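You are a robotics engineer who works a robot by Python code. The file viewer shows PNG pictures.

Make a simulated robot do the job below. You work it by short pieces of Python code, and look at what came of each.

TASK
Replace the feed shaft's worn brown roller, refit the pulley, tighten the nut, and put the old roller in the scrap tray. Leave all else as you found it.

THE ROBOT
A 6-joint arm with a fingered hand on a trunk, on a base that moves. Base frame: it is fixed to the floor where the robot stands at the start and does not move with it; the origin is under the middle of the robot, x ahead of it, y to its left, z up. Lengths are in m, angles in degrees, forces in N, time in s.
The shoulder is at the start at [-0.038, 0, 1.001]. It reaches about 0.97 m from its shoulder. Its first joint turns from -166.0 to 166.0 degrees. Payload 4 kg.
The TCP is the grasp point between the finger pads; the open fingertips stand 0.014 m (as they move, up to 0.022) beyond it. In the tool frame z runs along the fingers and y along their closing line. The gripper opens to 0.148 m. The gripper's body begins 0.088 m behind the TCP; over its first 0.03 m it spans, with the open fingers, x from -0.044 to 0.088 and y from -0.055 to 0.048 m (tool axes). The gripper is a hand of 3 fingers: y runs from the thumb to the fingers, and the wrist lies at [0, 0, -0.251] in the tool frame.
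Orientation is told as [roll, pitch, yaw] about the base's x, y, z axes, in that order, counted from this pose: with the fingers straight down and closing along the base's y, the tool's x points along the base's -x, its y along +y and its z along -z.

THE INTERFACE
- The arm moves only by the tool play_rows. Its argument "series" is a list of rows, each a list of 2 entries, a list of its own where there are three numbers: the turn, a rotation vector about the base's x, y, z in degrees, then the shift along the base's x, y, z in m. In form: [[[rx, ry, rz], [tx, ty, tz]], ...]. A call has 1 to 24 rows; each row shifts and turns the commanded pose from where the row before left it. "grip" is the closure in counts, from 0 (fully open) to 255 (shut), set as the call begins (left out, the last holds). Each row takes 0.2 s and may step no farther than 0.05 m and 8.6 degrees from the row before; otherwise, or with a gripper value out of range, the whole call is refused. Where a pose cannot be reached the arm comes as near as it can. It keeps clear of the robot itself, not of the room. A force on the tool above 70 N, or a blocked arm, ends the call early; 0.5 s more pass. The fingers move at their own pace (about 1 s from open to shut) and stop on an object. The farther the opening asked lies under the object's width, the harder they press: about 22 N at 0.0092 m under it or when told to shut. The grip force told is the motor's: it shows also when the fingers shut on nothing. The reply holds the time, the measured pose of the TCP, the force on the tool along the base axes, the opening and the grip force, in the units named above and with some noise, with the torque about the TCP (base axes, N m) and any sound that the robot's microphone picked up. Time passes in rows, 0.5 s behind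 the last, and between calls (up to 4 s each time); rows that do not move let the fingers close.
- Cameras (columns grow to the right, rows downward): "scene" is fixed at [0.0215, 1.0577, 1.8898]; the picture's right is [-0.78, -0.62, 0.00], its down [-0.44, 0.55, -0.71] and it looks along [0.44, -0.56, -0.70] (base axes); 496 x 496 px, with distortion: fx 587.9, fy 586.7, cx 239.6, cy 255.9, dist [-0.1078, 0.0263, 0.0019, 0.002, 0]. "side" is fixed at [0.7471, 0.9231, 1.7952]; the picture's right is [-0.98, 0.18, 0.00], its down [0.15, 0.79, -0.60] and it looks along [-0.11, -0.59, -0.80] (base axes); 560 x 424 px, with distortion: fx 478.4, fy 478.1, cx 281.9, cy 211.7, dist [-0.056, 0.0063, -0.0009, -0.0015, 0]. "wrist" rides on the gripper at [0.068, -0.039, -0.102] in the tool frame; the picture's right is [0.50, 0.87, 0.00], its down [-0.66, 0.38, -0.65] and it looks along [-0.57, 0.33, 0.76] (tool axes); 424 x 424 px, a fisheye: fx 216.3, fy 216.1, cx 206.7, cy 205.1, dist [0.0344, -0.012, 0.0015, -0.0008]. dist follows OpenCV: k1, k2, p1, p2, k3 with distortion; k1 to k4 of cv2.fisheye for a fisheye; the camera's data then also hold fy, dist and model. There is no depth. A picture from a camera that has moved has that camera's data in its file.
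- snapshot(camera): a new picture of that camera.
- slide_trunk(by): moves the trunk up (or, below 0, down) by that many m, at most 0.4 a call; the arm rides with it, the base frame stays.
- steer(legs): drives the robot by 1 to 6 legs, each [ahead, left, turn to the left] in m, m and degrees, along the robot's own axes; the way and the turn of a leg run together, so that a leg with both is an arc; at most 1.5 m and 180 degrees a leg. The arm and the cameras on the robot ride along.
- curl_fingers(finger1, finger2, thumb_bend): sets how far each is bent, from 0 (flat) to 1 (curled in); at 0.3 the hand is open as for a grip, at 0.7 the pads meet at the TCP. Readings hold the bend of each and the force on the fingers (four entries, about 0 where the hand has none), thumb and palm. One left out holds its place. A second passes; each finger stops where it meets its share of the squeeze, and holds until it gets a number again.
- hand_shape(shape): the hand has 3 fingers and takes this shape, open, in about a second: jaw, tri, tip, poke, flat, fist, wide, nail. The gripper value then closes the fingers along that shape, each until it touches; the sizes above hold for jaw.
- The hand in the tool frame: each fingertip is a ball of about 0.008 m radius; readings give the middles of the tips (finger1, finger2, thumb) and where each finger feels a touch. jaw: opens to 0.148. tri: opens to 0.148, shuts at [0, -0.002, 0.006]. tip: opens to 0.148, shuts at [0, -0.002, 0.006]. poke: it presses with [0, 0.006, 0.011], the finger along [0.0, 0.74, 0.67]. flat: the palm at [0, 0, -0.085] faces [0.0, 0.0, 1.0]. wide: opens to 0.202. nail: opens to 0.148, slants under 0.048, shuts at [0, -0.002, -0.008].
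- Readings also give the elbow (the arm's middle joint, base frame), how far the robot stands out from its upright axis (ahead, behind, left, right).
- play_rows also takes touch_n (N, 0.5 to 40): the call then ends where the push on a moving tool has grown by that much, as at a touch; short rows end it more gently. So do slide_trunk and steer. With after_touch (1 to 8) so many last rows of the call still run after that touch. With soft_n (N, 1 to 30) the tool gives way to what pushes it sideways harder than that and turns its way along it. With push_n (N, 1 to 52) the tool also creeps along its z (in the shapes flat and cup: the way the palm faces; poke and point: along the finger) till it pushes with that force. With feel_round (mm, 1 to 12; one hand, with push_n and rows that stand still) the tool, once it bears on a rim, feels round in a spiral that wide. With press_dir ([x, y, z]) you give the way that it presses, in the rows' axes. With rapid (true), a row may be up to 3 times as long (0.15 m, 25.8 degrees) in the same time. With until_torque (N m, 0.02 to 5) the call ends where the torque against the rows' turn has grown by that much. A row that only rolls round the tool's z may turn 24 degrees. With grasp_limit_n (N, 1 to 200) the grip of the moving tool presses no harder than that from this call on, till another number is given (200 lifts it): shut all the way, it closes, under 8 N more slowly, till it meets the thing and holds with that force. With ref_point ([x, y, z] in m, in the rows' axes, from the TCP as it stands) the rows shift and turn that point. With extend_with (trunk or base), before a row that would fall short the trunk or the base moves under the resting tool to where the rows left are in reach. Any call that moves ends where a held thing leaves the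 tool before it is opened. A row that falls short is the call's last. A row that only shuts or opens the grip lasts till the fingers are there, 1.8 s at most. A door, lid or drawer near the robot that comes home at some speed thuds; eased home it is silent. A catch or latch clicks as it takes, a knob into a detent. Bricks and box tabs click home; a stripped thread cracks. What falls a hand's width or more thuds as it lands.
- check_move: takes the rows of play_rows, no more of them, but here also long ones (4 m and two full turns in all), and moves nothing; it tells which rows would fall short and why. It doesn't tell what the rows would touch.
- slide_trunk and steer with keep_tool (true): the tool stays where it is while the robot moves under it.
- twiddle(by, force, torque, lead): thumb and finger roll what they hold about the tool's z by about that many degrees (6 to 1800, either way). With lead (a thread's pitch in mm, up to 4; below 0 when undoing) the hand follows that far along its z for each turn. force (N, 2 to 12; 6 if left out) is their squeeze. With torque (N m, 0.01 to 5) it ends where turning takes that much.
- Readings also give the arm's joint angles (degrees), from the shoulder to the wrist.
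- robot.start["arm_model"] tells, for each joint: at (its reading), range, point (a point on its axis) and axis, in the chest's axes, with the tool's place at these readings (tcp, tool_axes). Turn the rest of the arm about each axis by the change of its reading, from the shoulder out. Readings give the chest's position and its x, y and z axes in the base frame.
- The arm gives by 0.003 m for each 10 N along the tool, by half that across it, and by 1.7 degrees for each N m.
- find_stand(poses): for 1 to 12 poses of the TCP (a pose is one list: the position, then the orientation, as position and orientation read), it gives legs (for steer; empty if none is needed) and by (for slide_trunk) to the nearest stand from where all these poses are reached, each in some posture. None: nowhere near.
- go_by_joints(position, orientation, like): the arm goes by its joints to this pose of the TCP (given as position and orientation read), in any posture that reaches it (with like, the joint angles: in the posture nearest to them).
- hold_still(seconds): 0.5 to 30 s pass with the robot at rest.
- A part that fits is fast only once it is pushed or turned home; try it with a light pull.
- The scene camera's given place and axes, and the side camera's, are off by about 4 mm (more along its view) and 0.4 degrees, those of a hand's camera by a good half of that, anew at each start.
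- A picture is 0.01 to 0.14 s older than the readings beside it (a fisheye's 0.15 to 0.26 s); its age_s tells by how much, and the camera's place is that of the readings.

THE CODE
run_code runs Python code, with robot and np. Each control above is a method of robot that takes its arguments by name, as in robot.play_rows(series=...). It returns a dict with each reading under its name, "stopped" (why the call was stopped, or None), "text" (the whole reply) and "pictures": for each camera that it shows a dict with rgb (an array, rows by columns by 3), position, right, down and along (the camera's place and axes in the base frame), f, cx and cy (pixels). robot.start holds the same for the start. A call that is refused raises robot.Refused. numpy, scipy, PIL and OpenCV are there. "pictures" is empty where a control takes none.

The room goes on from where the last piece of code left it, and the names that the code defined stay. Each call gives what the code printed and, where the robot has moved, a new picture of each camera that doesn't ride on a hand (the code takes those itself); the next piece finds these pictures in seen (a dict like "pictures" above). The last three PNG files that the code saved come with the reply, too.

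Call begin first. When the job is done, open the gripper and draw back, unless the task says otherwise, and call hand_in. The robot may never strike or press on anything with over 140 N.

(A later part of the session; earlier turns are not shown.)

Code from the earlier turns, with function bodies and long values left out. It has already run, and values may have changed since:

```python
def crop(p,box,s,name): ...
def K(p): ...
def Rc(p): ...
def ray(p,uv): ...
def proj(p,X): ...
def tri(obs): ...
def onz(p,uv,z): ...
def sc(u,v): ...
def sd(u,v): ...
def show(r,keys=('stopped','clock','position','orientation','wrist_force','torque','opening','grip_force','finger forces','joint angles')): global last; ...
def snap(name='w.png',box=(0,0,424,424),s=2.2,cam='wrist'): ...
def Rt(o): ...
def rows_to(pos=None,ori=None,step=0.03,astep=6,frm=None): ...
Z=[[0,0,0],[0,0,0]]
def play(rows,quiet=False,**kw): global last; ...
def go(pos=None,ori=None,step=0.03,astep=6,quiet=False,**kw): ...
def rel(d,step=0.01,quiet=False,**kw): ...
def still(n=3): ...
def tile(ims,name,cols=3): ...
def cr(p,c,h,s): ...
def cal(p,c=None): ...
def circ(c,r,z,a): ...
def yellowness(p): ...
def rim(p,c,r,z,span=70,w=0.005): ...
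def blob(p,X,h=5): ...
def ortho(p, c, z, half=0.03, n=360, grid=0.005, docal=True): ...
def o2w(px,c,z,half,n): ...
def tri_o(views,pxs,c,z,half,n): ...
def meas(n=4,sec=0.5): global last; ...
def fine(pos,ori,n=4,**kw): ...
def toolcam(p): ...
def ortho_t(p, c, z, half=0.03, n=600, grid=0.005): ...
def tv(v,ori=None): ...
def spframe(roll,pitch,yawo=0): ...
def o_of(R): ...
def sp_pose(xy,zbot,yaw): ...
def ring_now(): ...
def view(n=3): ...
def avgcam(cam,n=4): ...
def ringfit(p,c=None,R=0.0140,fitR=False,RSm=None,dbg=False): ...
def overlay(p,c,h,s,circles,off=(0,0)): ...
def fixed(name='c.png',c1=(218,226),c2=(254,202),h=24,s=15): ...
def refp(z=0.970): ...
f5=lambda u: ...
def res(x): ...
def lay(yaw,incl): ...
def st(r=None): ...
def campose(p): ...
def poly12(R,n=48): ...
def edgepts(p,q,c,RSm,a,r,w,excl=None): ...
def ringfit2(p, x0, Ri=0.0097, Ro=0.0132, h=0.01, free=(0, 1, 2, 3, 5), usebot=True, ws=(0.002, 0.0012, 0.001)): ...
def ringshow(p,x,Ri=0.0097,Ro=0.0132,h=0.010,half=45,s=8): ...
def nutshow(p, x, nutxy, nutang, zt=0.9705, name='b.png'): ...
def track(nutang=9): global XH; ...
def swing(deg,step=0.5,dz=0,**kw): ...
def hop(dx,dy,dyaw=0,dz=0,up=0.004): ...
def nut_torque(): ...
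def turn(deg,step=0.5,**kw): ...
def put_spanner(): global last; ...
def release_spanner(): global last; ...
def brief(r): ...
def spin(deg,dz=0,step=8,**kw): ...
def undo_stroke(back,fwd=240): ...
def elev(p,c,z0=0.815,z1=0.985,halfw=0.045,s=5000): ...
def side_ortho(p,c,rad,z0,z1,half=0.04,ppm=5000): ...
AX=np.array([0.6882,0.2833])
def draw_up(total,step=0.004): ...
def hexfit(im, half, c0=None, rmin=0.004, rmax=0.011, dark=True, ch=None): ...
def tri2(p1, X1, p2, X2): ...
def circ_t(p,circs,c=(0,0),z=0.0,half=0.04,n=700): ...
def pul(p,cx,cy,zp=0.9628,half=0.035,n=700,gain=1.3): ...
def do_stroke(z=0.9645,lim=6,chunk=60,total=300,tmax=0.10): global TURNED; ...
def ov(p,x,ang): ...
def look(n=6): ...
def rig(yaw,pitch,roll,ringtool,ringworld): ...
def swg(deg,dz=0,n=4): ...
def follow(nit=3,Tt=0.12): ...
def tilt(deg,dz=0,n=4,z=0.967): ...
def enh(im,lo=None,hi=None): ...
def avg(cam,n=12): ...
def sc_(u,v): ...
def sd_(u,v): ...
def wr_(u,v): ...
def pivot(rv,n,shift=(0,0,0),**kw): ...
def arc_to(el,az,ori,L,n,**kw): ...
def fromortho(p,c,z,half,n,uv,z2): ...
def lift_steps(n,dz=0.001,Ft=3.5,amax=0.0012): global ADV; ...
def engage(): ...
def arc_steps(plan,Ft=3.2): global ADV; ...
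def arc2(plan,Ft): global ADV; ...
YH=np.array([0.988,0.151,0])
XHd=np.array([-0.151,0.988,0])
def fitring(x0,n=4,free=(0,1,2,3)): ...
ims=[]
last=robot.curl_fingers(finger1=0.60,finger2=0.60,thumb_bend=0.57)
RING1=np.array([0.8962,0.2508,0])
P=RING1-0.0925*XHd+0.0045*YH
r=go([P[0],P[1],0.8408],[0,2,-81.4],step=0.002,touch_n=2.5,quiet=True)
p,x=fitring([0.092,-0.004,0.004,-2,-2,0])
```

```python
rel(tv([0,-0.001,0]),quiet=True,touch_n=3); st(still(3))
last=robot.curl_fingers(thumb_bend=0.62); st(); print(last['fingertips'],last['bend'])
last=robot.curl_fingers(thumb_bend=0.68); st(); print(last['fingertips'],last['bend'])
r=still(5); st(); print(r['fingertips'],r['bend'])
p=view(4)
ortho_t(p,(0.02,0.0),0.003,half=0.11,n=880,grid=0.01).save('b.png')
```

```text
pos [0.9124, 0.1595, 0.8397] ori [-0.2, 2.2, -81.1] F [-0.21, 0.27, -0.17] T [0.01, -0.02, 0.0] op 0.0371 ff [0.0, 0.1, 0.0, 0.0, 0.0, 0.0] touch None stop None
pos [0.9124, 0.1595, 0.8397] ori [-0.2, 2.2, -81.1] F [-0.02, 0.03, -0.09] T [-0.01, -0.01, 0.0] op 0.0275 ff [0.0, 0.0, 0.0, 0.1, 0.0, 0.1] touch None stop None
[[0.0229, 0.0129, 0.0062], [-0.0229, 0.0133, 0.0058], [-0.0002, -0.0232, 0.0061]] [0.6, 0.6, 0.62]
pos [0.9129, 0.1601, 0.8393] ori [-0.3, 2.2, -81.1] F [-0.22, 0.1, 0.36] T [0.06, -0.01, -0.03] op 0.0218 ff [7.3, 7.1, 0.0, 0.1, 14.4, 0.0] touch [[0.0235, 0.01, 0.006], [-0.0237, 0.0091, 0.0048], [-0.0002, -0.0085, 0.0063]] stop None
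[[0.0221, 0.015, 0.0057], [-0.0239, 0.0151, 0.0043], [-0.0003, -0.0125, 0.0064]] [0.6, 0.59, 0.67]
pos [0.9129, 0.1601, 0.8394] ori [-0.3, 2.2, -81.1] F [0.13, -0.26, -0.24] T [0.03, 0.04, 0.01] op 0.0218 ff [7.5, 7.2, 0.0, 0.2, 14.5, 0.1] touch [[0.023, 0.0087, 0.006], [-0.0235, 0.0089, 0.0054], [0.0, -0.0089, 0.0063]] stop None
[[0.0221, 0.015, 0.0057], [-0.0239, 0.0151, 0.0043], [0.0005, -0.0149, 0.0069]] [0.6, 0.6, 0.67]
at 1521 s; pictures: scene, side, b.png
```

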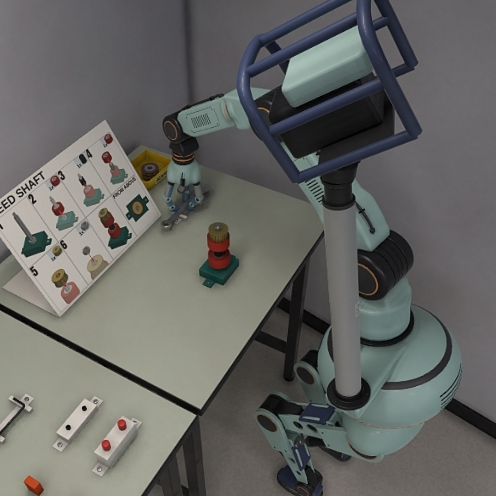

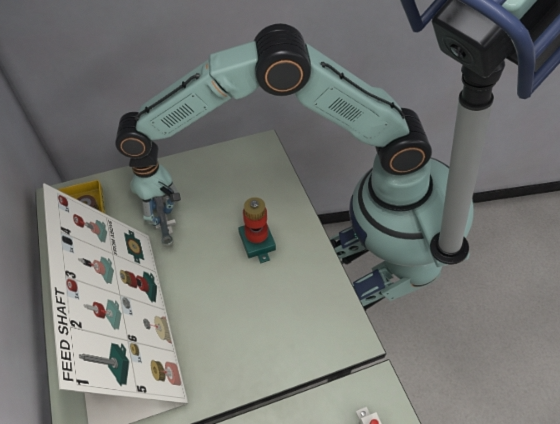

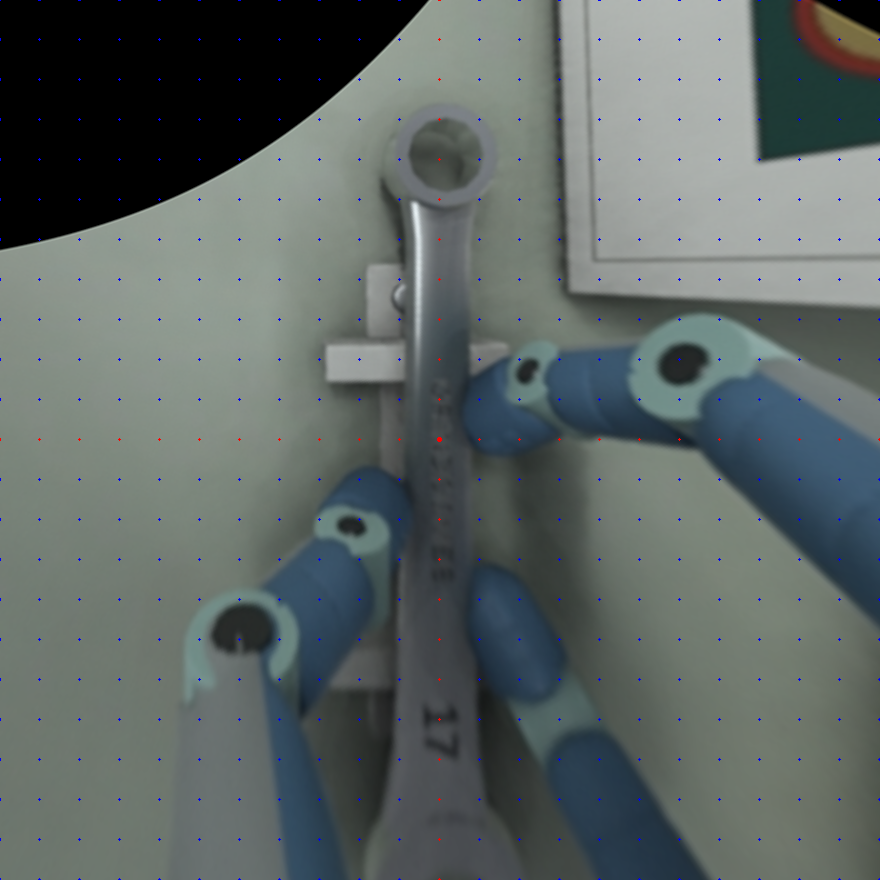

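```python
rel([0,0,0.008],step=0.001,quiet=True); st(still(4))
p,x=fitring([0.0915,0.0015,0.003,-4,-1.5,0]); ims=[ringshow(p,x)]
last=robot.hold_still(seconds=8); st()
rows=[[[0,0,0],[0,0,0.004]],[[0,0,0],[0,0,-0.004]]]*2+[[[0,0,0],(-YH*0.005).tolist()],[[0,0,0],(YH*0.005).tolist()]]*2+[Z]*4
play(rows,quiet=True); st(); print(last['fingertips'])
p,x=fitring(x); ims.append(ringshow(p,x)); tile(ims,'a.png',2)
ortho_t(p,(0.02,0.0),0.003,half=0.11,n=880,grid=0.01).save('b.png')
```

```text
pos [0.9133, 0.1609, 0.8477] ori [-0.3, 2.2, -81.1] F [0.01, 0.11, -1.37] T [0.01, -0.01, 0.01] op 0.0218 ff [7.4, 7.2, 0.0, 0.0, 14.5, 0.1] touch [[0.0227, 0.0088, 0.0064], [-0.0238, 0.009, 0.0053], [0.0005, -0.0087, 0.0055]] stop None
ring [0.0918 0.0022 0.0051] [-2.8 -1.5  0. ] [48, 20, 14] 0.63
pos [0.9133, 0.1609, 0.8477] ori [-0.3, 2.2, -81.1] F [0.03, -0.02, -1.36] T [0.01, -0.01, 0.0] op 0.0218 ff [7.3, 7.1, 0.0, 0.0, 14.4, 0.0] touch [[0.023, 0.0091, 0.006], [-0.0238, 0.009, 0.0044], [0.0001, -0.0089, 0.0053]] stop None
pos [0.9133, 0.1613, 0.848] ori [-0.3, 2.2, -81.1] F [-0.23, 0.05, -0.79] T [-0.01, -0.02, -0.01] op 0.0218 ff [7.4, 7.1, 0.0, 0.1, 14.7, 0.1] touch [[0.0233, 0.0086, 0.0059], [-0.024, 0.0092, 0.0042], [-0.0004, -0.0095, 0.0064]] stop None
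[[0.0221, 0.015, 0.0057], [-0.0239, 0.0151, 0.0043], [0.0005, -0.0149, 0.0069]]
ring [0.0917 0.0022 0.0048] [-3.1 -1.5  0. ] [48, 20, 14] 0.66
at 1534 s; pictures: scene, side, a.png, b.png
```

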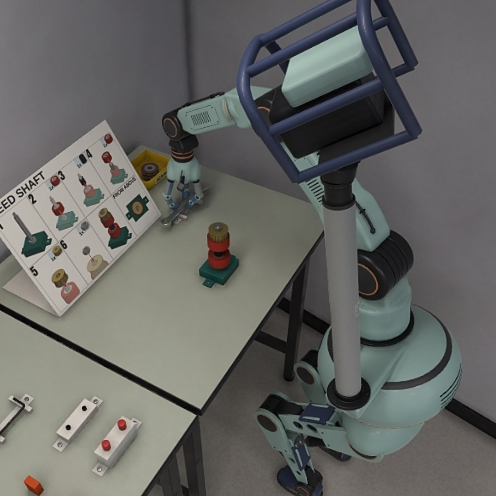

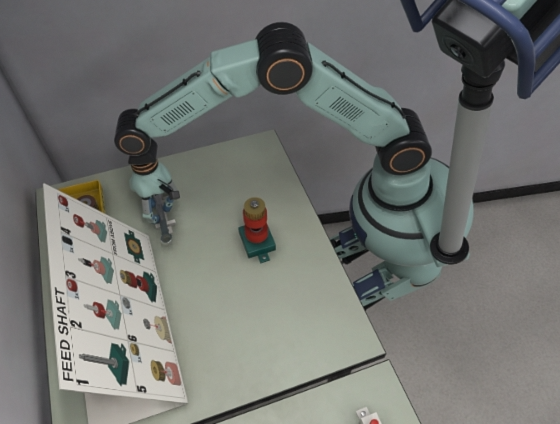

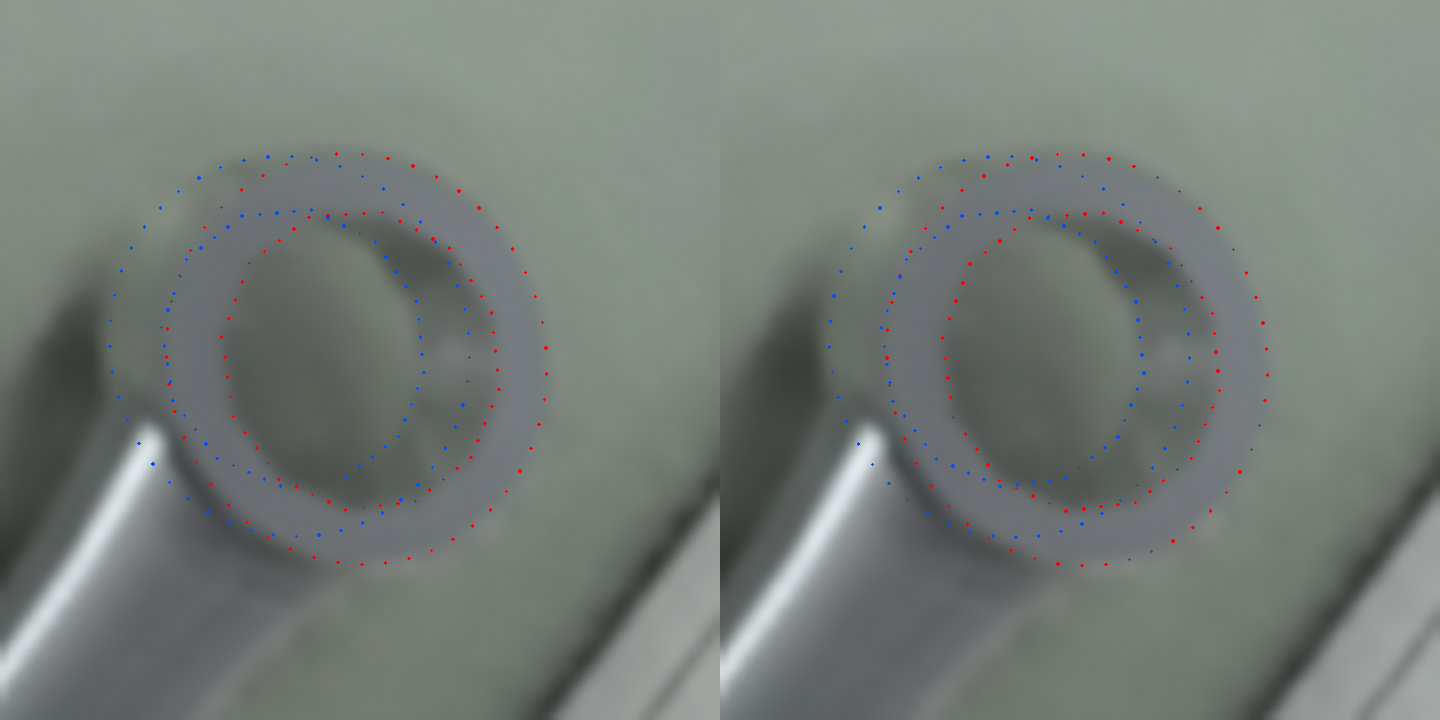

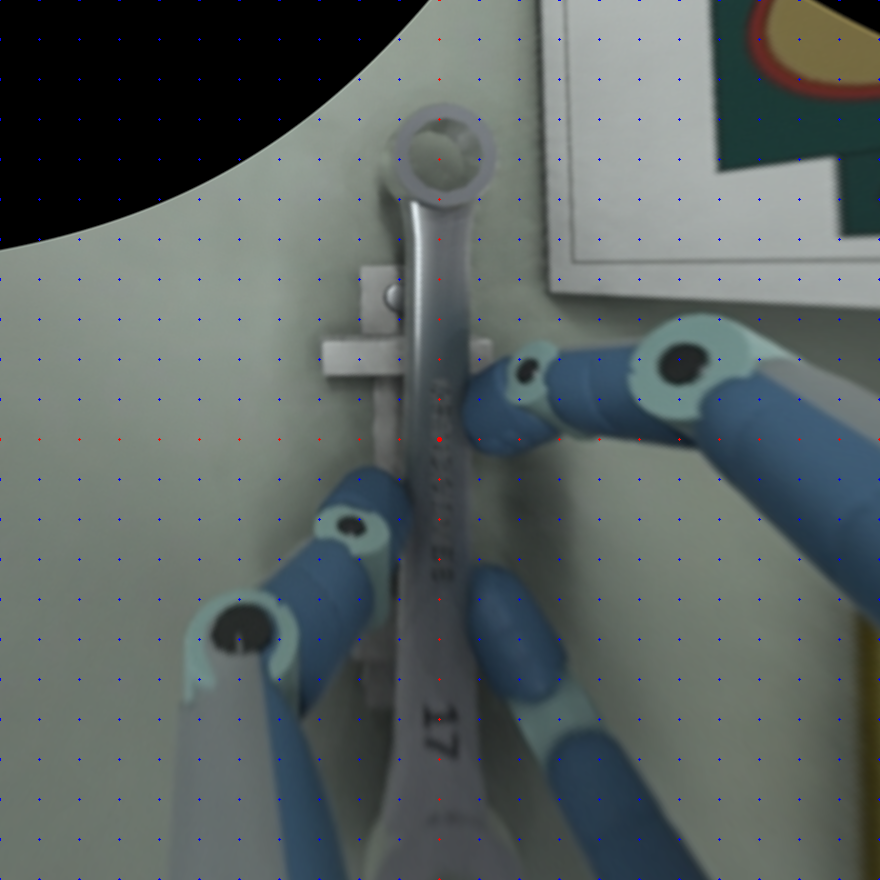

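```python
XH=np.array([0.0918,0.0022,0.005,-2.8,-1.4,1.0]); RTOP=XH[:3].copy(); RS=spframe(*XH[3:]); NUTA=17; PIV=RTOP+[0.0003,0.0004,0.001]
rel(np.array([0,0,0.015]),step=0.005,quiet=True)
go([0.80,0.165,0.87],step=0.01,quiet=True); st()
pos,ori=sp_pose(AX,0.99,-103); print(pos,ori)
go([0.79,0.17,pos[2]],step=0.01,quiet=True); st()
go(pos,ori,step=0.008,astep=2,quiet=True); st(still(4))
p=look(); p_,x=fitring(XH)
fixed(c1=(218,226),c2=(254,202),h=24,s=15)
```

```text
pos [0.7978, 0.1653, 0.87] ori [-0.1, 2.2, -81.1] F [0.1, 0.0, -2.1] T [0.02, 0.0, 0.01] op 0.0218 ff [7.4, 7.3, 0.0, 0.1, 14.7, 0.0] touch [[0.0234, 0.0089, 0.006], [-0.0242, 0.0084, 0.0048], [0.0002, -0.0091, 0.0053]] stop None
[0.6667 0.1939 1.0034] [   2.8008    1.4    -102.0009]
pos [0.7897, 0.1698, 1.0039] ori [-0.2, 2.2, -81.1] F [0.1, 0.8, -1.9] T [0.02, -0.02, 0.04] op 0.0218 ff [7.4, 7.4, 0.1, 0.1, 14.7, 0.0] touch [[0.0231, 0.0091, 0.0064], [-0.0229, 0.0091, 0.0045], [-0.0003, -0.01, 0.0064]] stop None
pos [0.6663, 0.1931, 1.0043] ori [2.7, 1.2, -102.2] F [0.12, -0.17, -0.94] T [-0.02, 0.0, 0.03] op 0.0219 ff [7.3, 7.5, 0.0, 0.0, 14.8, 0.0] touch [[0.0227, 0.0083, 0.006], [-0.0232, 0.0089, 0.0053], [-0.0002, -0.0083, 0.0054]] stop None
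ring bottom [0.6887 0.2828 0.9893] ring ori [   0.0041   -0.2658 -103.1077]
ring [0.0917 0.0025 0.0053] [-2.8 -1.4  1. ] [47, 20, 16] 0.61
at 1546 s; pictures: scene, side, b.png, c.png
```

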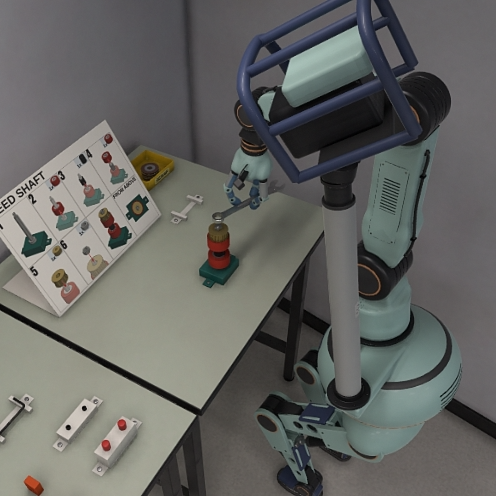

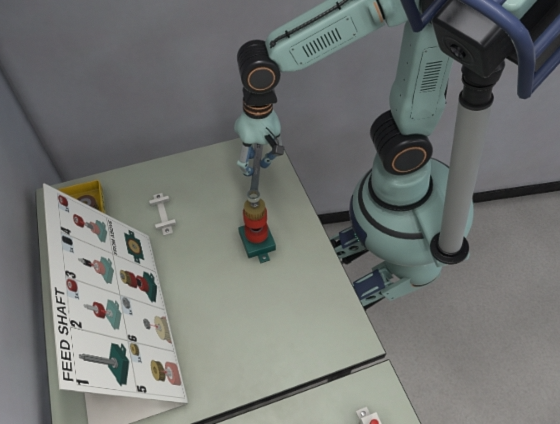

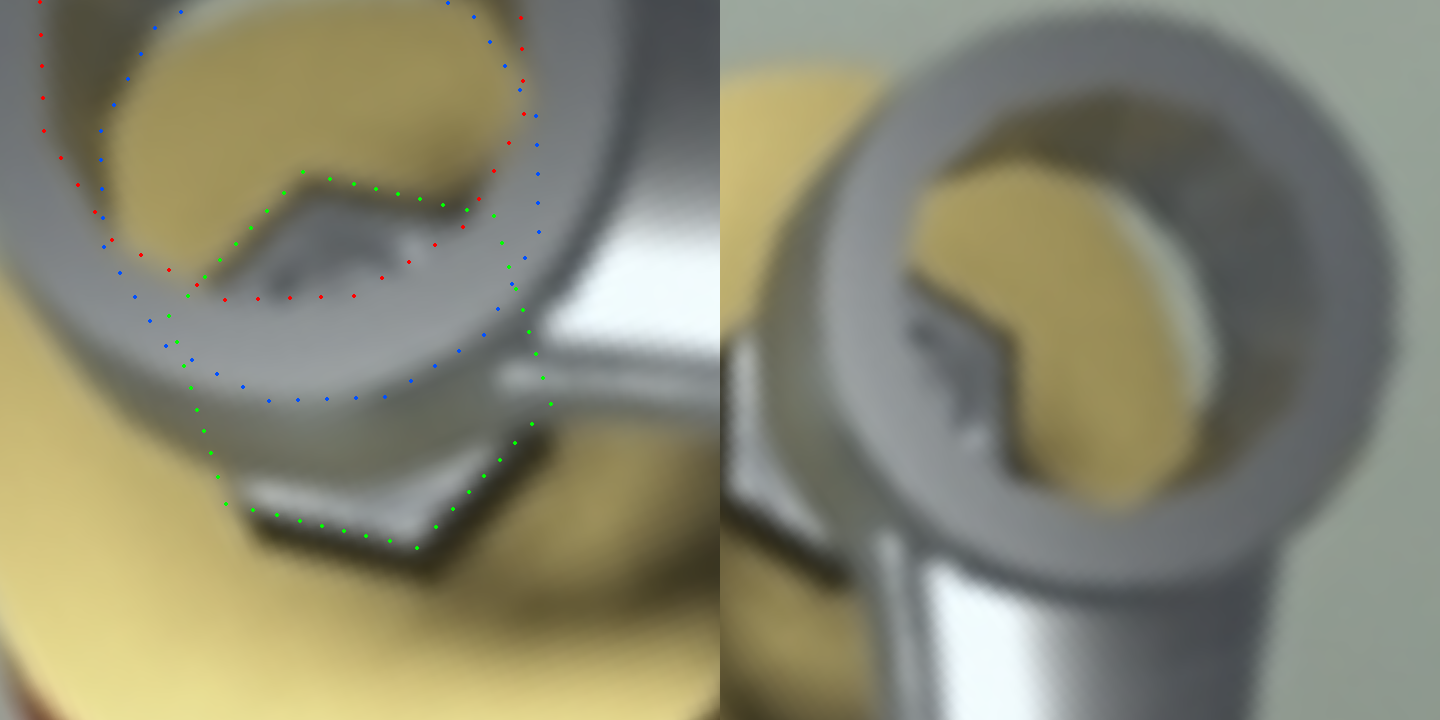

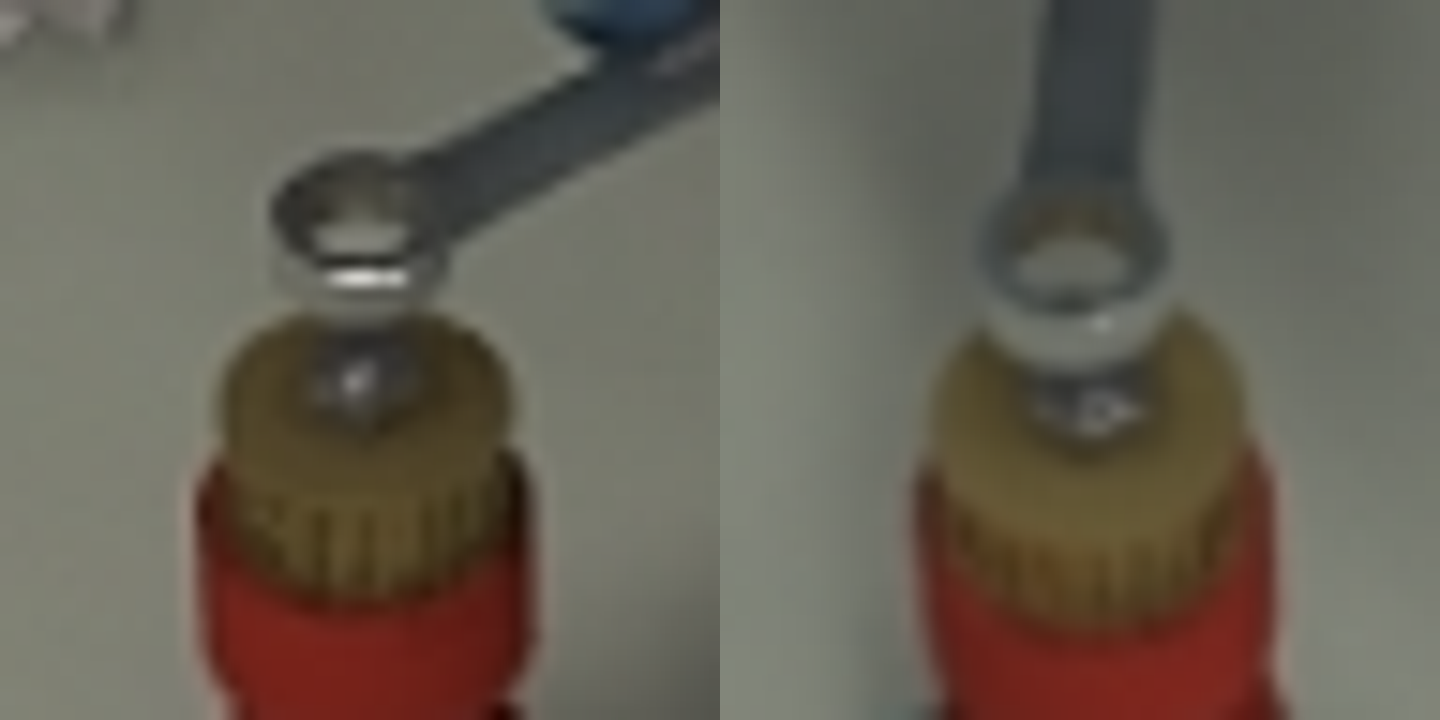

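```python
rel([-0.0004,0.0003,-0.0155],step=0.002,quiet=True); st(still(4))
p=look()
```

```text
pos [0.6657, 0.1934, 0.9881] ori [2.7, 1.2, -102.2] F [0.32, 0.19, -1.23] T [0.01, 0.03, 0.01] op 0.0219 ff [7.3, 7.4, 0.1, 0.0, 14.8, 0.1] touch [[0.0228, 0.0091, 0.0064], [-0.0243, 0.0092, 0.0047], [0.0003, -0.0087, 0.0067]] stop None
ring bottom [0.6869 0.2821 0.9749] ring ori [  -0.0439   -0.0984 -103.1163]
at 1548 s; pictures: scene, side, b.png
```

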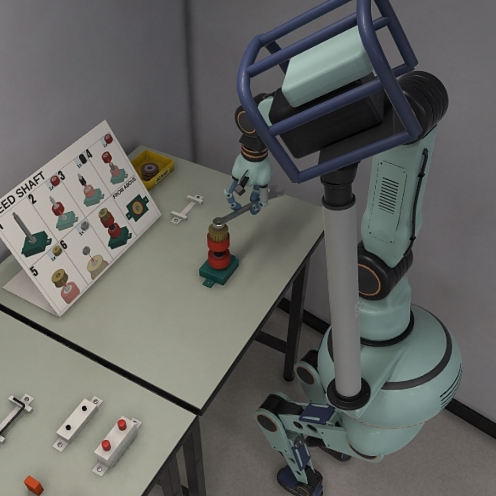

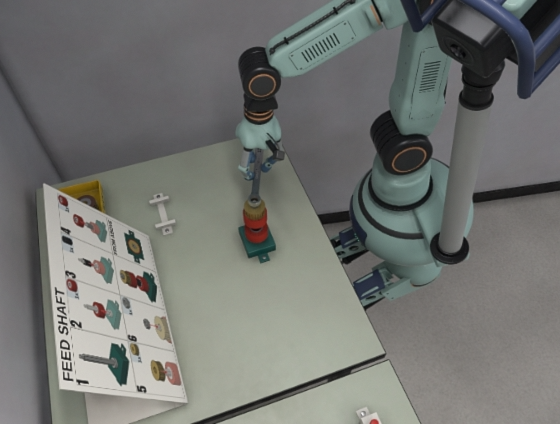

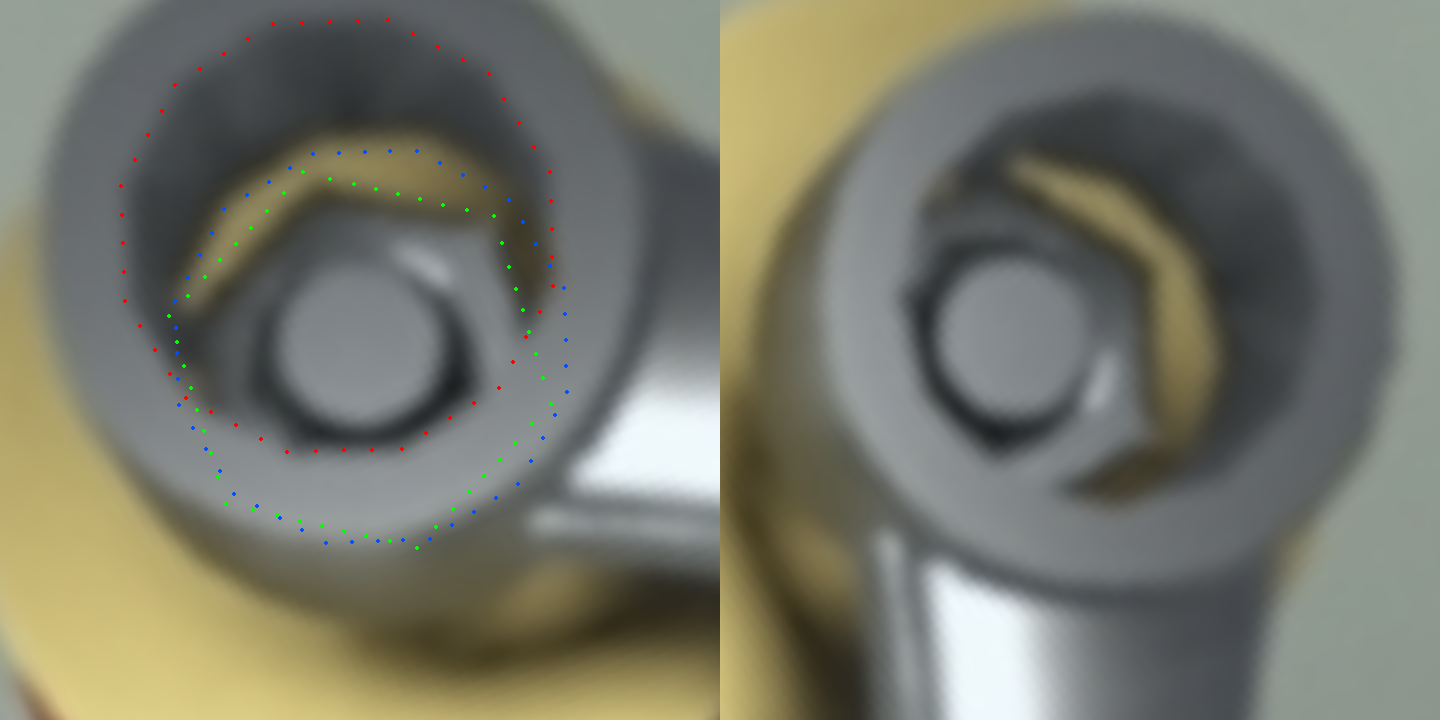

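```python
hop(0.0002,0.0007,dz=-0.003,up=0.003)
p=look()
```

```text
pos [0.6663, 0.1937, 0.9858] ori [2.7, 1.2, -102.2] F [-0.11, 0.06, -1.27] T [-0.01, -0.01, -0.01] op 0.0219 ff [7.3, 7.5, 0.0, 0.1, 14.8, 0.0] touch [[0.0235, 0.0088, 0.0057], [-0.0239, 0.0092, 0.0053], [-0.0001, -0.0101, 0.0057]] stop None
ring bottom [0.6896 0.2812 0.9715] ring ori [   0.06     -0.1678 -103.0989]
at 1551 s; pictures: scene, side, b.png
```

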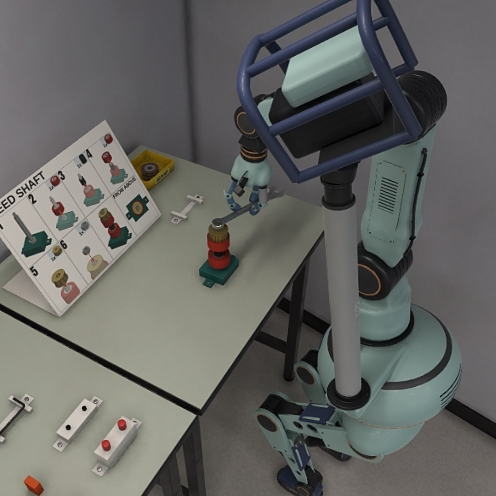

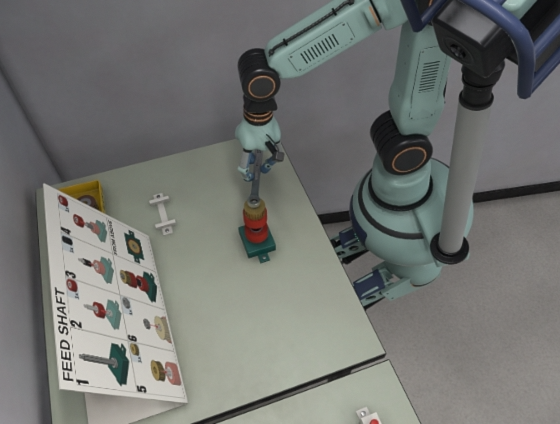

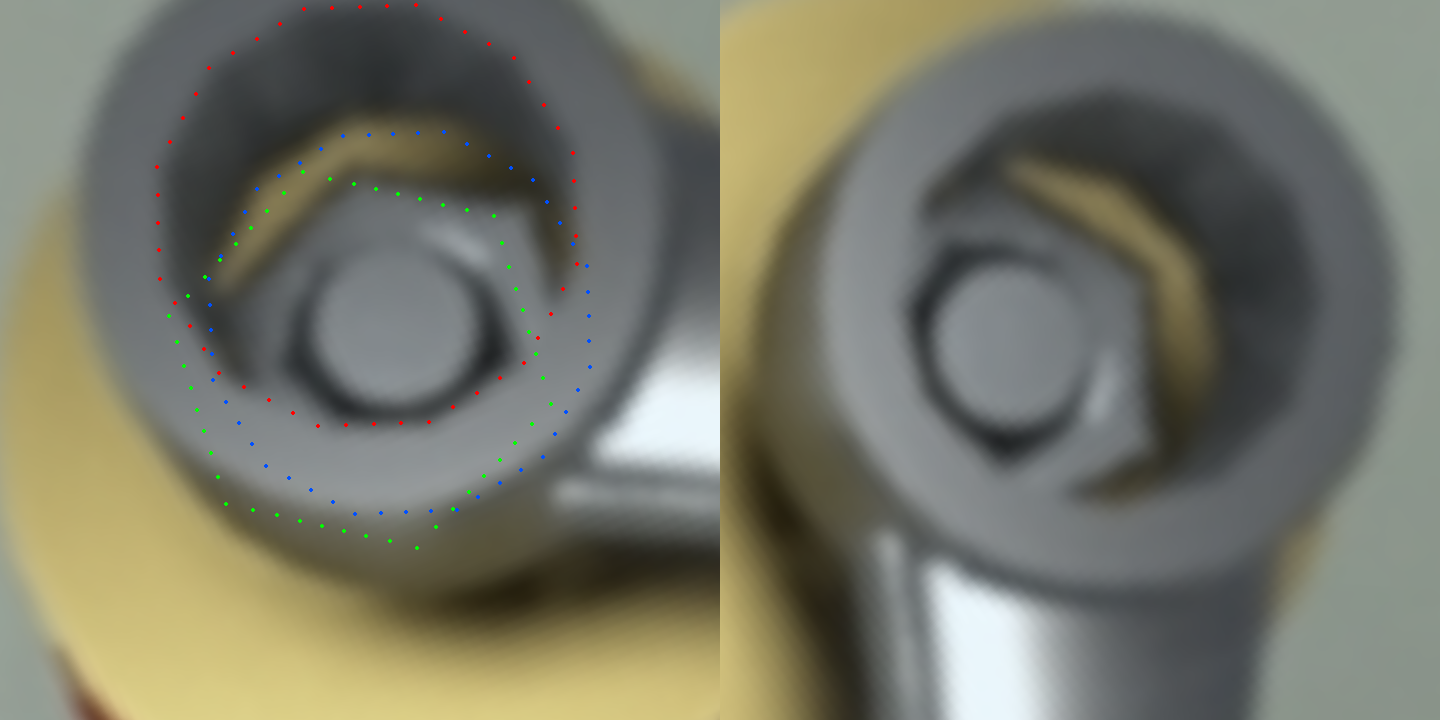

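```python
hop(-0.0011,0.0004,dz=-0.0005,up=0.003)
p=look()
```

```text
pos [0.665, 0.1944, 0.985] ori [2.7, 1.2, -102.2] F [-0.19, 0.05, -1.53] T [0.05, -0.01, 0.0] op 0.0219 ff [7.2, 7.4, 0.1, 0.1, 14.8, 0.1] touch [[0.0233, 0.0091, 0.0061], [-0.0241, 0.0088, 0.0049], [0.0002, -0.0091, 0.0058]] stop None
ring bottom [0.6866 0.2824 0.9706] ring ori [  -0.0127   -0.2774 -103.1071]
at 1553 s; pictures: scene, side, b.png
```

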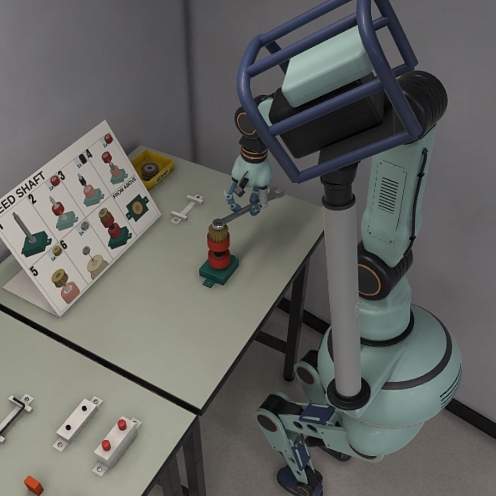

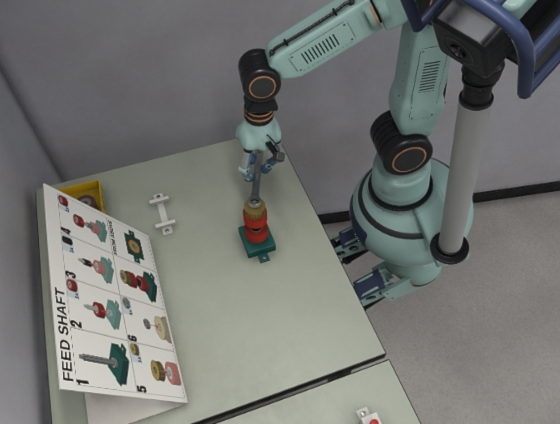

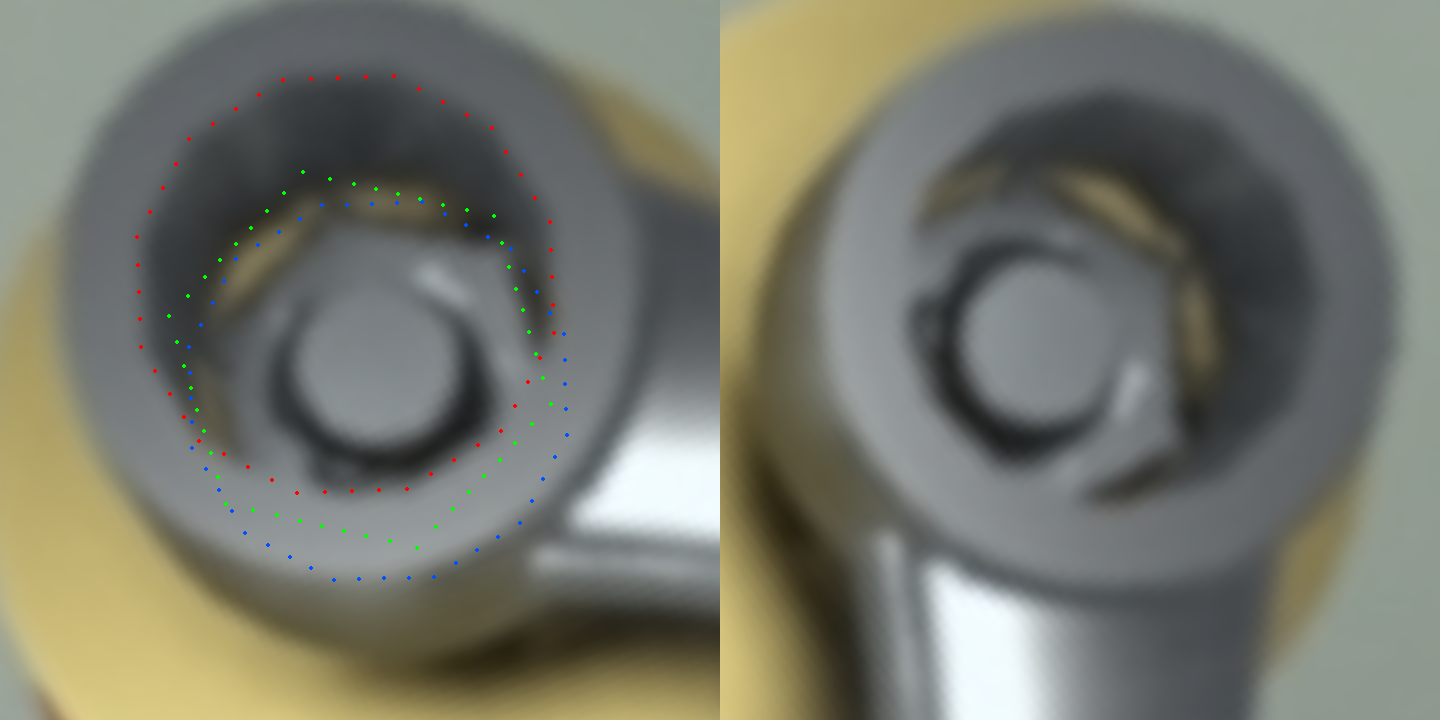

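```python
for i in range(3):
    play([[[0,0,0],[0,0,-0.0007]]]*2+[Z]*5,quiet=True); st()
    if last['mean force'][2]>-0.6: break
p=look(); p_,x=fitring(XH)
```

```text
pos [0.6657, 0.1941, 0.9826] ori [2.7, 1.2, -102.2] F [-0.04, 0.02, -1.23] T [0.03, 0.0, -0.03] op 0.0219 ff [7.2, 7.6, 0.0, 0.1, 14.9, 0.0] touch [[0.0229, 0.0089, 0.0061], [-0.0237, 0.0096, 0.0056], [-0.0002, -0.0101, 0.0059]] stop None
pos [0.6646, 0.1939, 0.9815] ori [2.8, 1.3, -102.1] F [-0.2, -0.1, -0.9] T [0.05, -0.02, 0.02] op 0.0219 ff [7.5, 7.4, 0.0, 0.0, 14.9, 0.0] touch [[0.023, 0.0088, 0.0061], [-0.0239, 0.0093, 0.0054], [0.0001, -0.0087, 0.0059]] stop None
pos [0.6649, 0.1934, 0.9798] ori [2.8, 1.1, -102.2] F [0.3, -0.32, -1.11] T [-0.02, 0.0, -0.03] op 0.0219 ff [7.9, 7.3, 0.0, 0.1, 15.0, 0.0] touch [[0.0228, 0.0097, 0.0069], [-0.0238, 0.0085, 0.0047], [0.0004, -0.0097, 0.0061]] stop None
ring bottom [0.6863 0.2826 0.967 ] ring ori [  -0.0281   -0.1968 -103.1235]
ring [0.0919 0.0032 0.0059] [-0.4 -1.4  1. ] [39, 20, 15] 0.55
at 1558 s; pictures: scene, side, b.png
```

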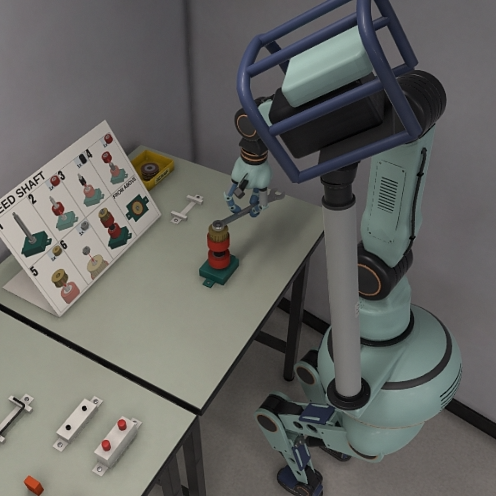

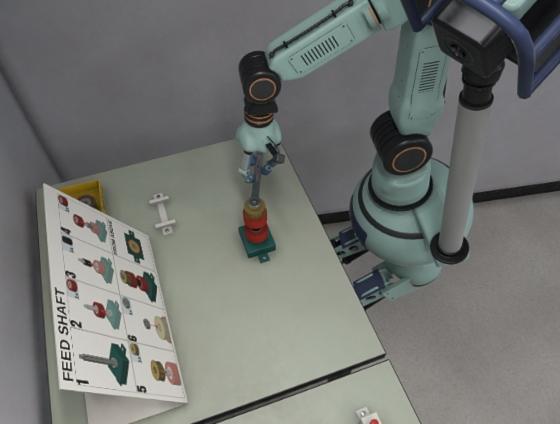

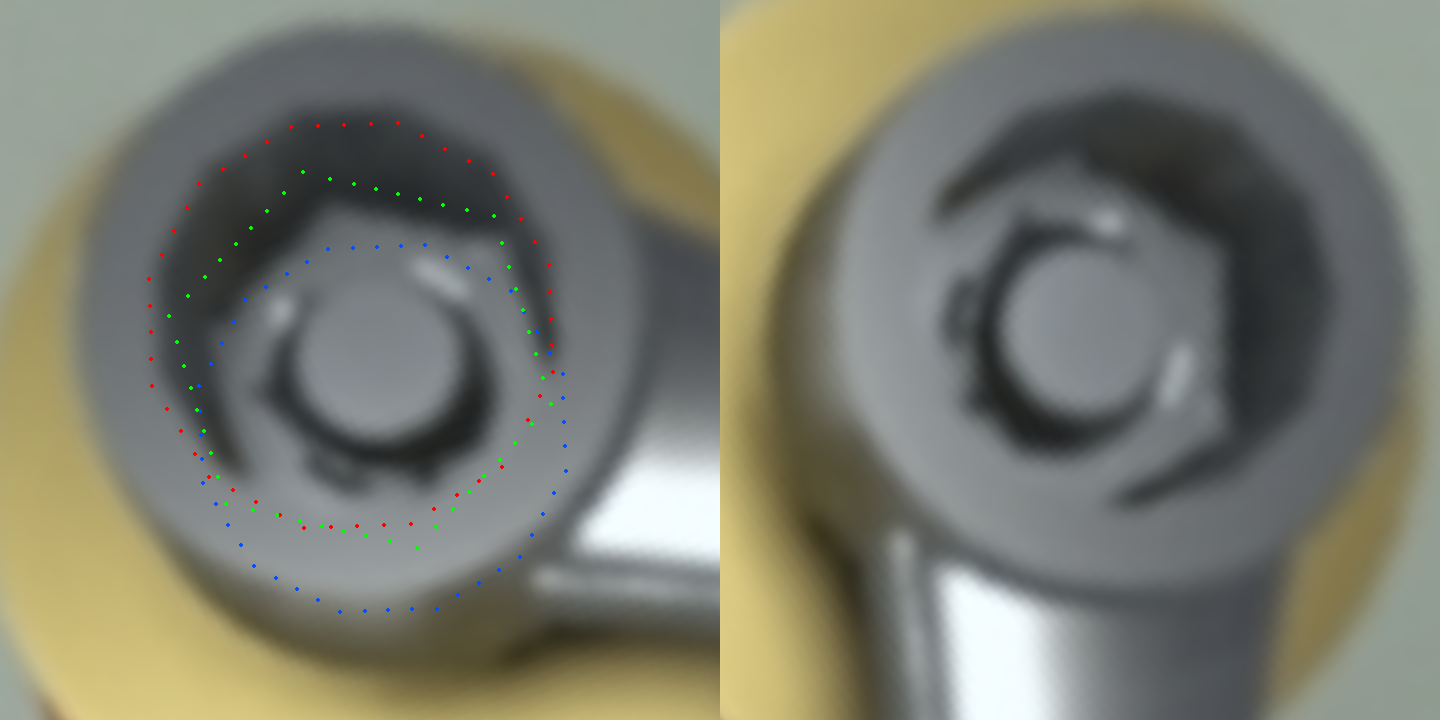

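```python
for i in range(2):
    play([[[0,0,0],[0.0001,0,-0.0006]]]*2+[Z]*5,quiet=True); st()
    if last['mean force'][2]>-0.6: break
p=look(); p_,x=fitring(XH)
fixed(c1=(218,226),c2=(254,202),h=24,s=15)
print(nut_torque())
```

```text
pos [0.6648, 0.1943, 0.98] ori [2.8, 1.1, -102.2] F [0.09, -0.43, -1.22] T [0.05, 0.0, 0.01] op 0.0219 ff [7.8, 7.3, 0.0, 0.0, 14.9, 0.0] touch [[0.0228, 0.01, 0.0055], [-0.0235, 0.009, 0.0043], [0.0003, -0.0093, 0.0061]] stop None
pos [0.667, 0.1948, 0.9783] ori [2.8, 1.2, -102.1] F [-0.14, 0.08, -1.51] T [-0.01, 0.04, -0.02] op 0.0219 ff [7.5, 7.4, 0.0, 0.0, 14.9, 0.0] touch [[0.0226, 0.0084, 0.006], [-0.0237, 0.0091, 0.0049], [0.0, -0.0095, 0.0063]] stop None
ring bottom [0.6877 0.2835 0.9662] ring ori [   0.0112   -0.1747 -103.0898]
ring [0.0919 0.0028 0.0062] [ 4.1 -1.4  1. ] [40, 19, 16] 0.78
(np.float64(-0.03), 'radial', np.float64(-0.05), 'Fz', np.float64(-1.51))
at 1561 s; pictures: scene, side, b.png, c.png
```

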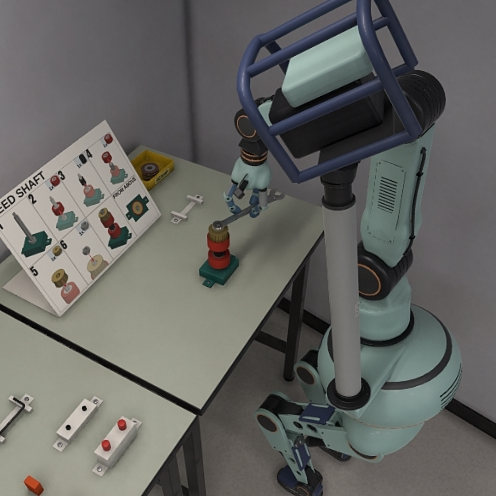

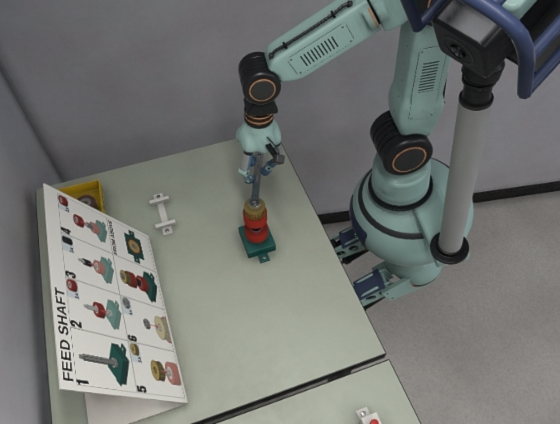

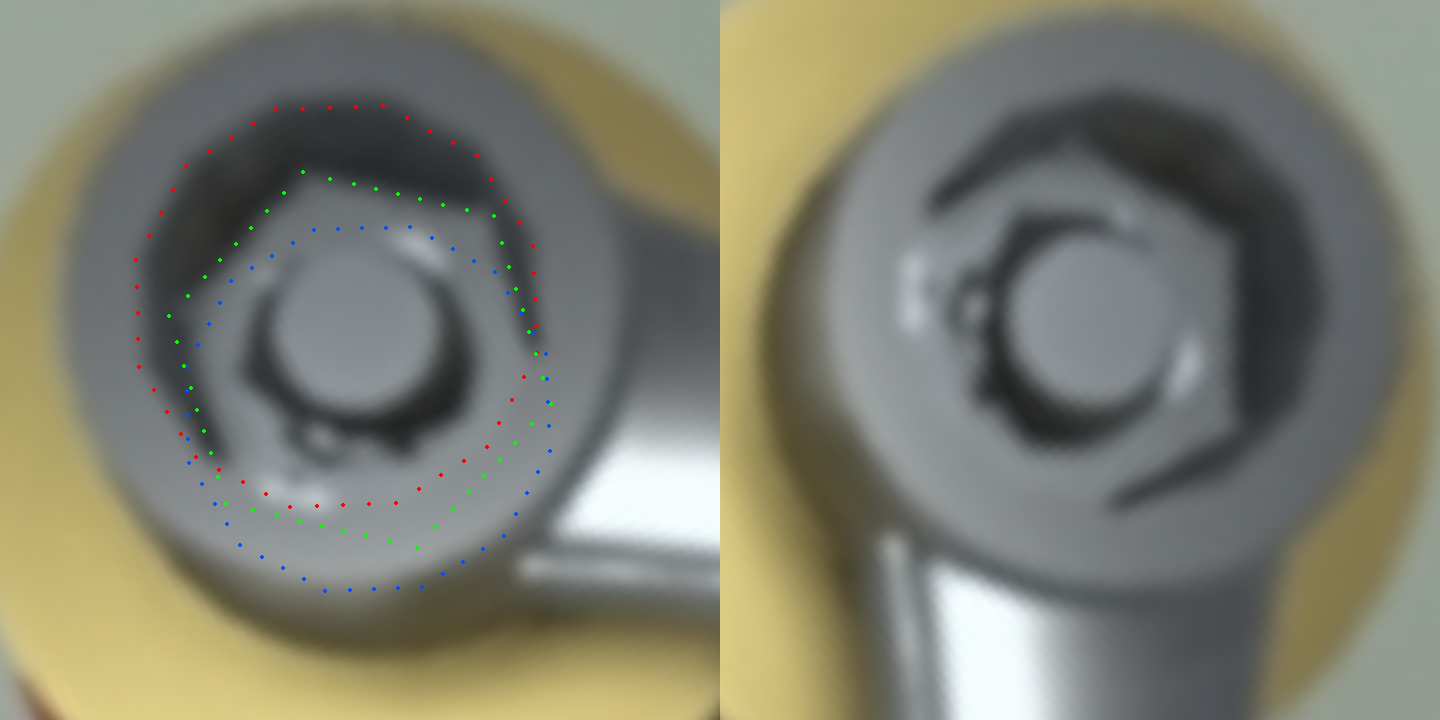

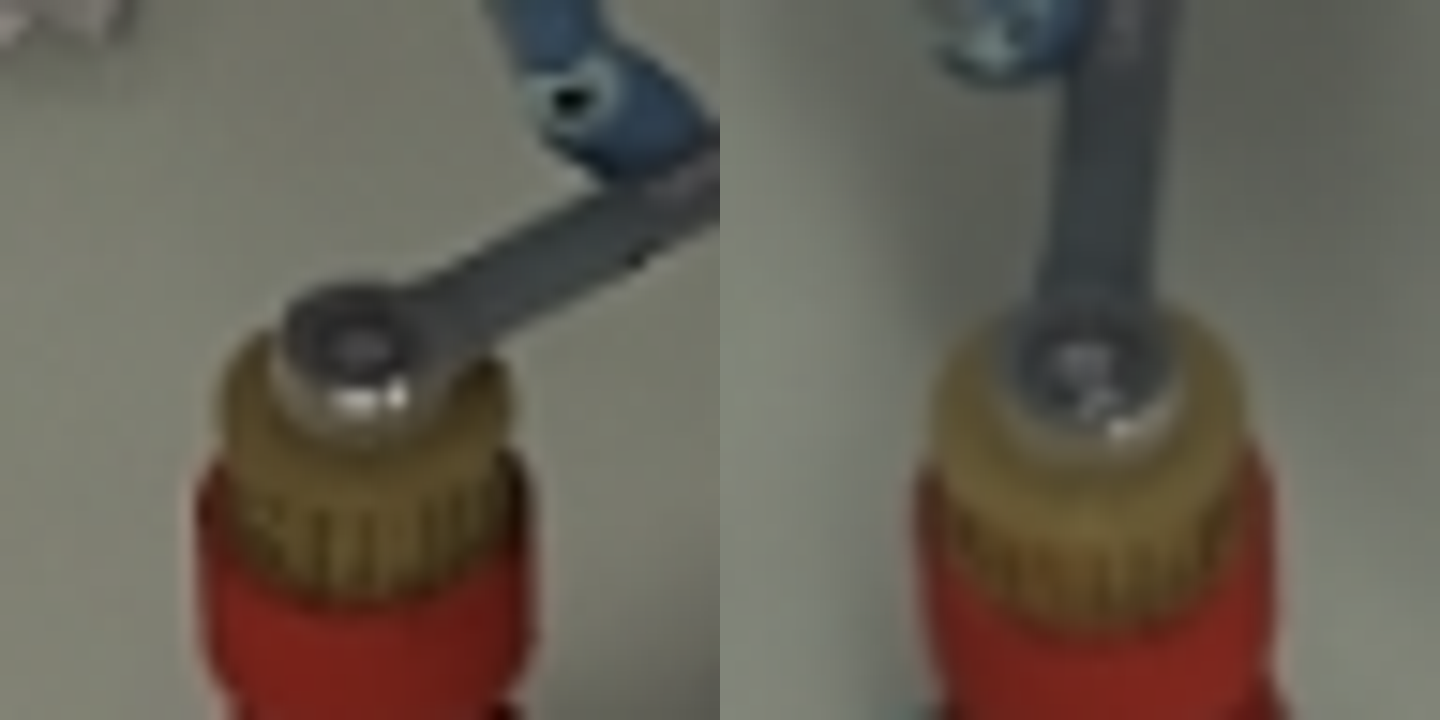

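```python
play([[[0,0,0],[0,0,-0.0005]]]*2+[Z]*4,quiet=True); st()
LOG=[]
def tstep(deg):
    r=turn(deg); print('   pos',r['position'],'tips',r['fingertips'],'bend',r['bend'])
    LOG.append((r['orientation'][2],nut_torque()[0],r['finger forces'])); return r
for i in range(4):
    r=tstep(-2)
    if abs(nut_torque()[0])>0.45 or r['finger forces'][4]<8 or r['stopped']: break
p=look()
```

```text
pos [0.6666, 0.1945, 0.9774] ori [2.8, 1.2, -102.1] F [-0.01, -0.17, -0.96] T [0.01, 0.0, 0.02] op 0.0219 ff [7.6, 7.4, 0.1, 0.0, 14.9, 0.0] touch [[0.0224, 0.0089, 0.0053], [-0.0234, 0.0091, 0.0054], [-0.0001, -0.0087, 0.0063]] stop None
yaw -103.9 Tnut (np.float64(-0.06), 'radial', np.float64(-0.05), 'Fz', np.float64(-1.61)) Tz [-0.01, -0.01, -0.04] ff [7.5, 7.5, 0.1, 0.0, 15.0, 0.0] touch [[0.0234, 0.0087, 0.0062], [-0.0243, 0.0088, 0.005], [-0.0006, -0.0082, 0.0065]] None
   pos [0.6631, 0.1942, 0.9783] tips [[0.0221, 0.015, 0.0057], [-0.0236, 0.0137, 0.005], [0.0005, -0.0149, 0.0069]] bend [0.6, 0.59, 0.67]
yaw -106.1 Tnut (np.float64(0.14), 'radial', np.float64(1.65), 'Fz', np.float64(-1.52)) Tz [0.0, -0.02, 0.0] ff [8.2, 8.4, 0.0, 0.0, 14.6, 0.0] touch [[0.023, 0.0091, 0.0064], [-0.024, 0.0092, 0.0051], [0.0001, -0.0086, 0.0064]] None
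   pos [0.6595, 0.1954, 0.9774] tips [[0.0221, 0.015, 0.0057], [-0.0238, 0.0138, 0.0049], [-0.0006, -0.0129, 0.0065]] bend [0.59, 0.59, 0.67]
yaw -108.0 Tnut (np.float64(0.61), 'radial', np.float64(0.94), 'Fz', np.float64(-1.9)) Tz [0.02, -0.02, 0.02] ff [8.9, 9.9, 0.0, 0.1, 12.2, 0.1] touch [[0.0235, 0.0099, 0.0059], [-0.0235, 0.0106, 0.005], [0.0001, -0.0076, 0.0049]] None
   pos [0.6586, 0.1973, 0.9781] tips [[0.0221, 0.015, 0.0057], [-0.0235, 0.0161, 0.0059], [-0.0001, -0.0121, 0.005]] bend [0.59, 0.59, 0.67]
ring bottom [0.6895 0.2814 0.9633] ring ori [   0.0921    0.0448 -108.9416]
at 1567 s; pictures: scene, side, b.png
```

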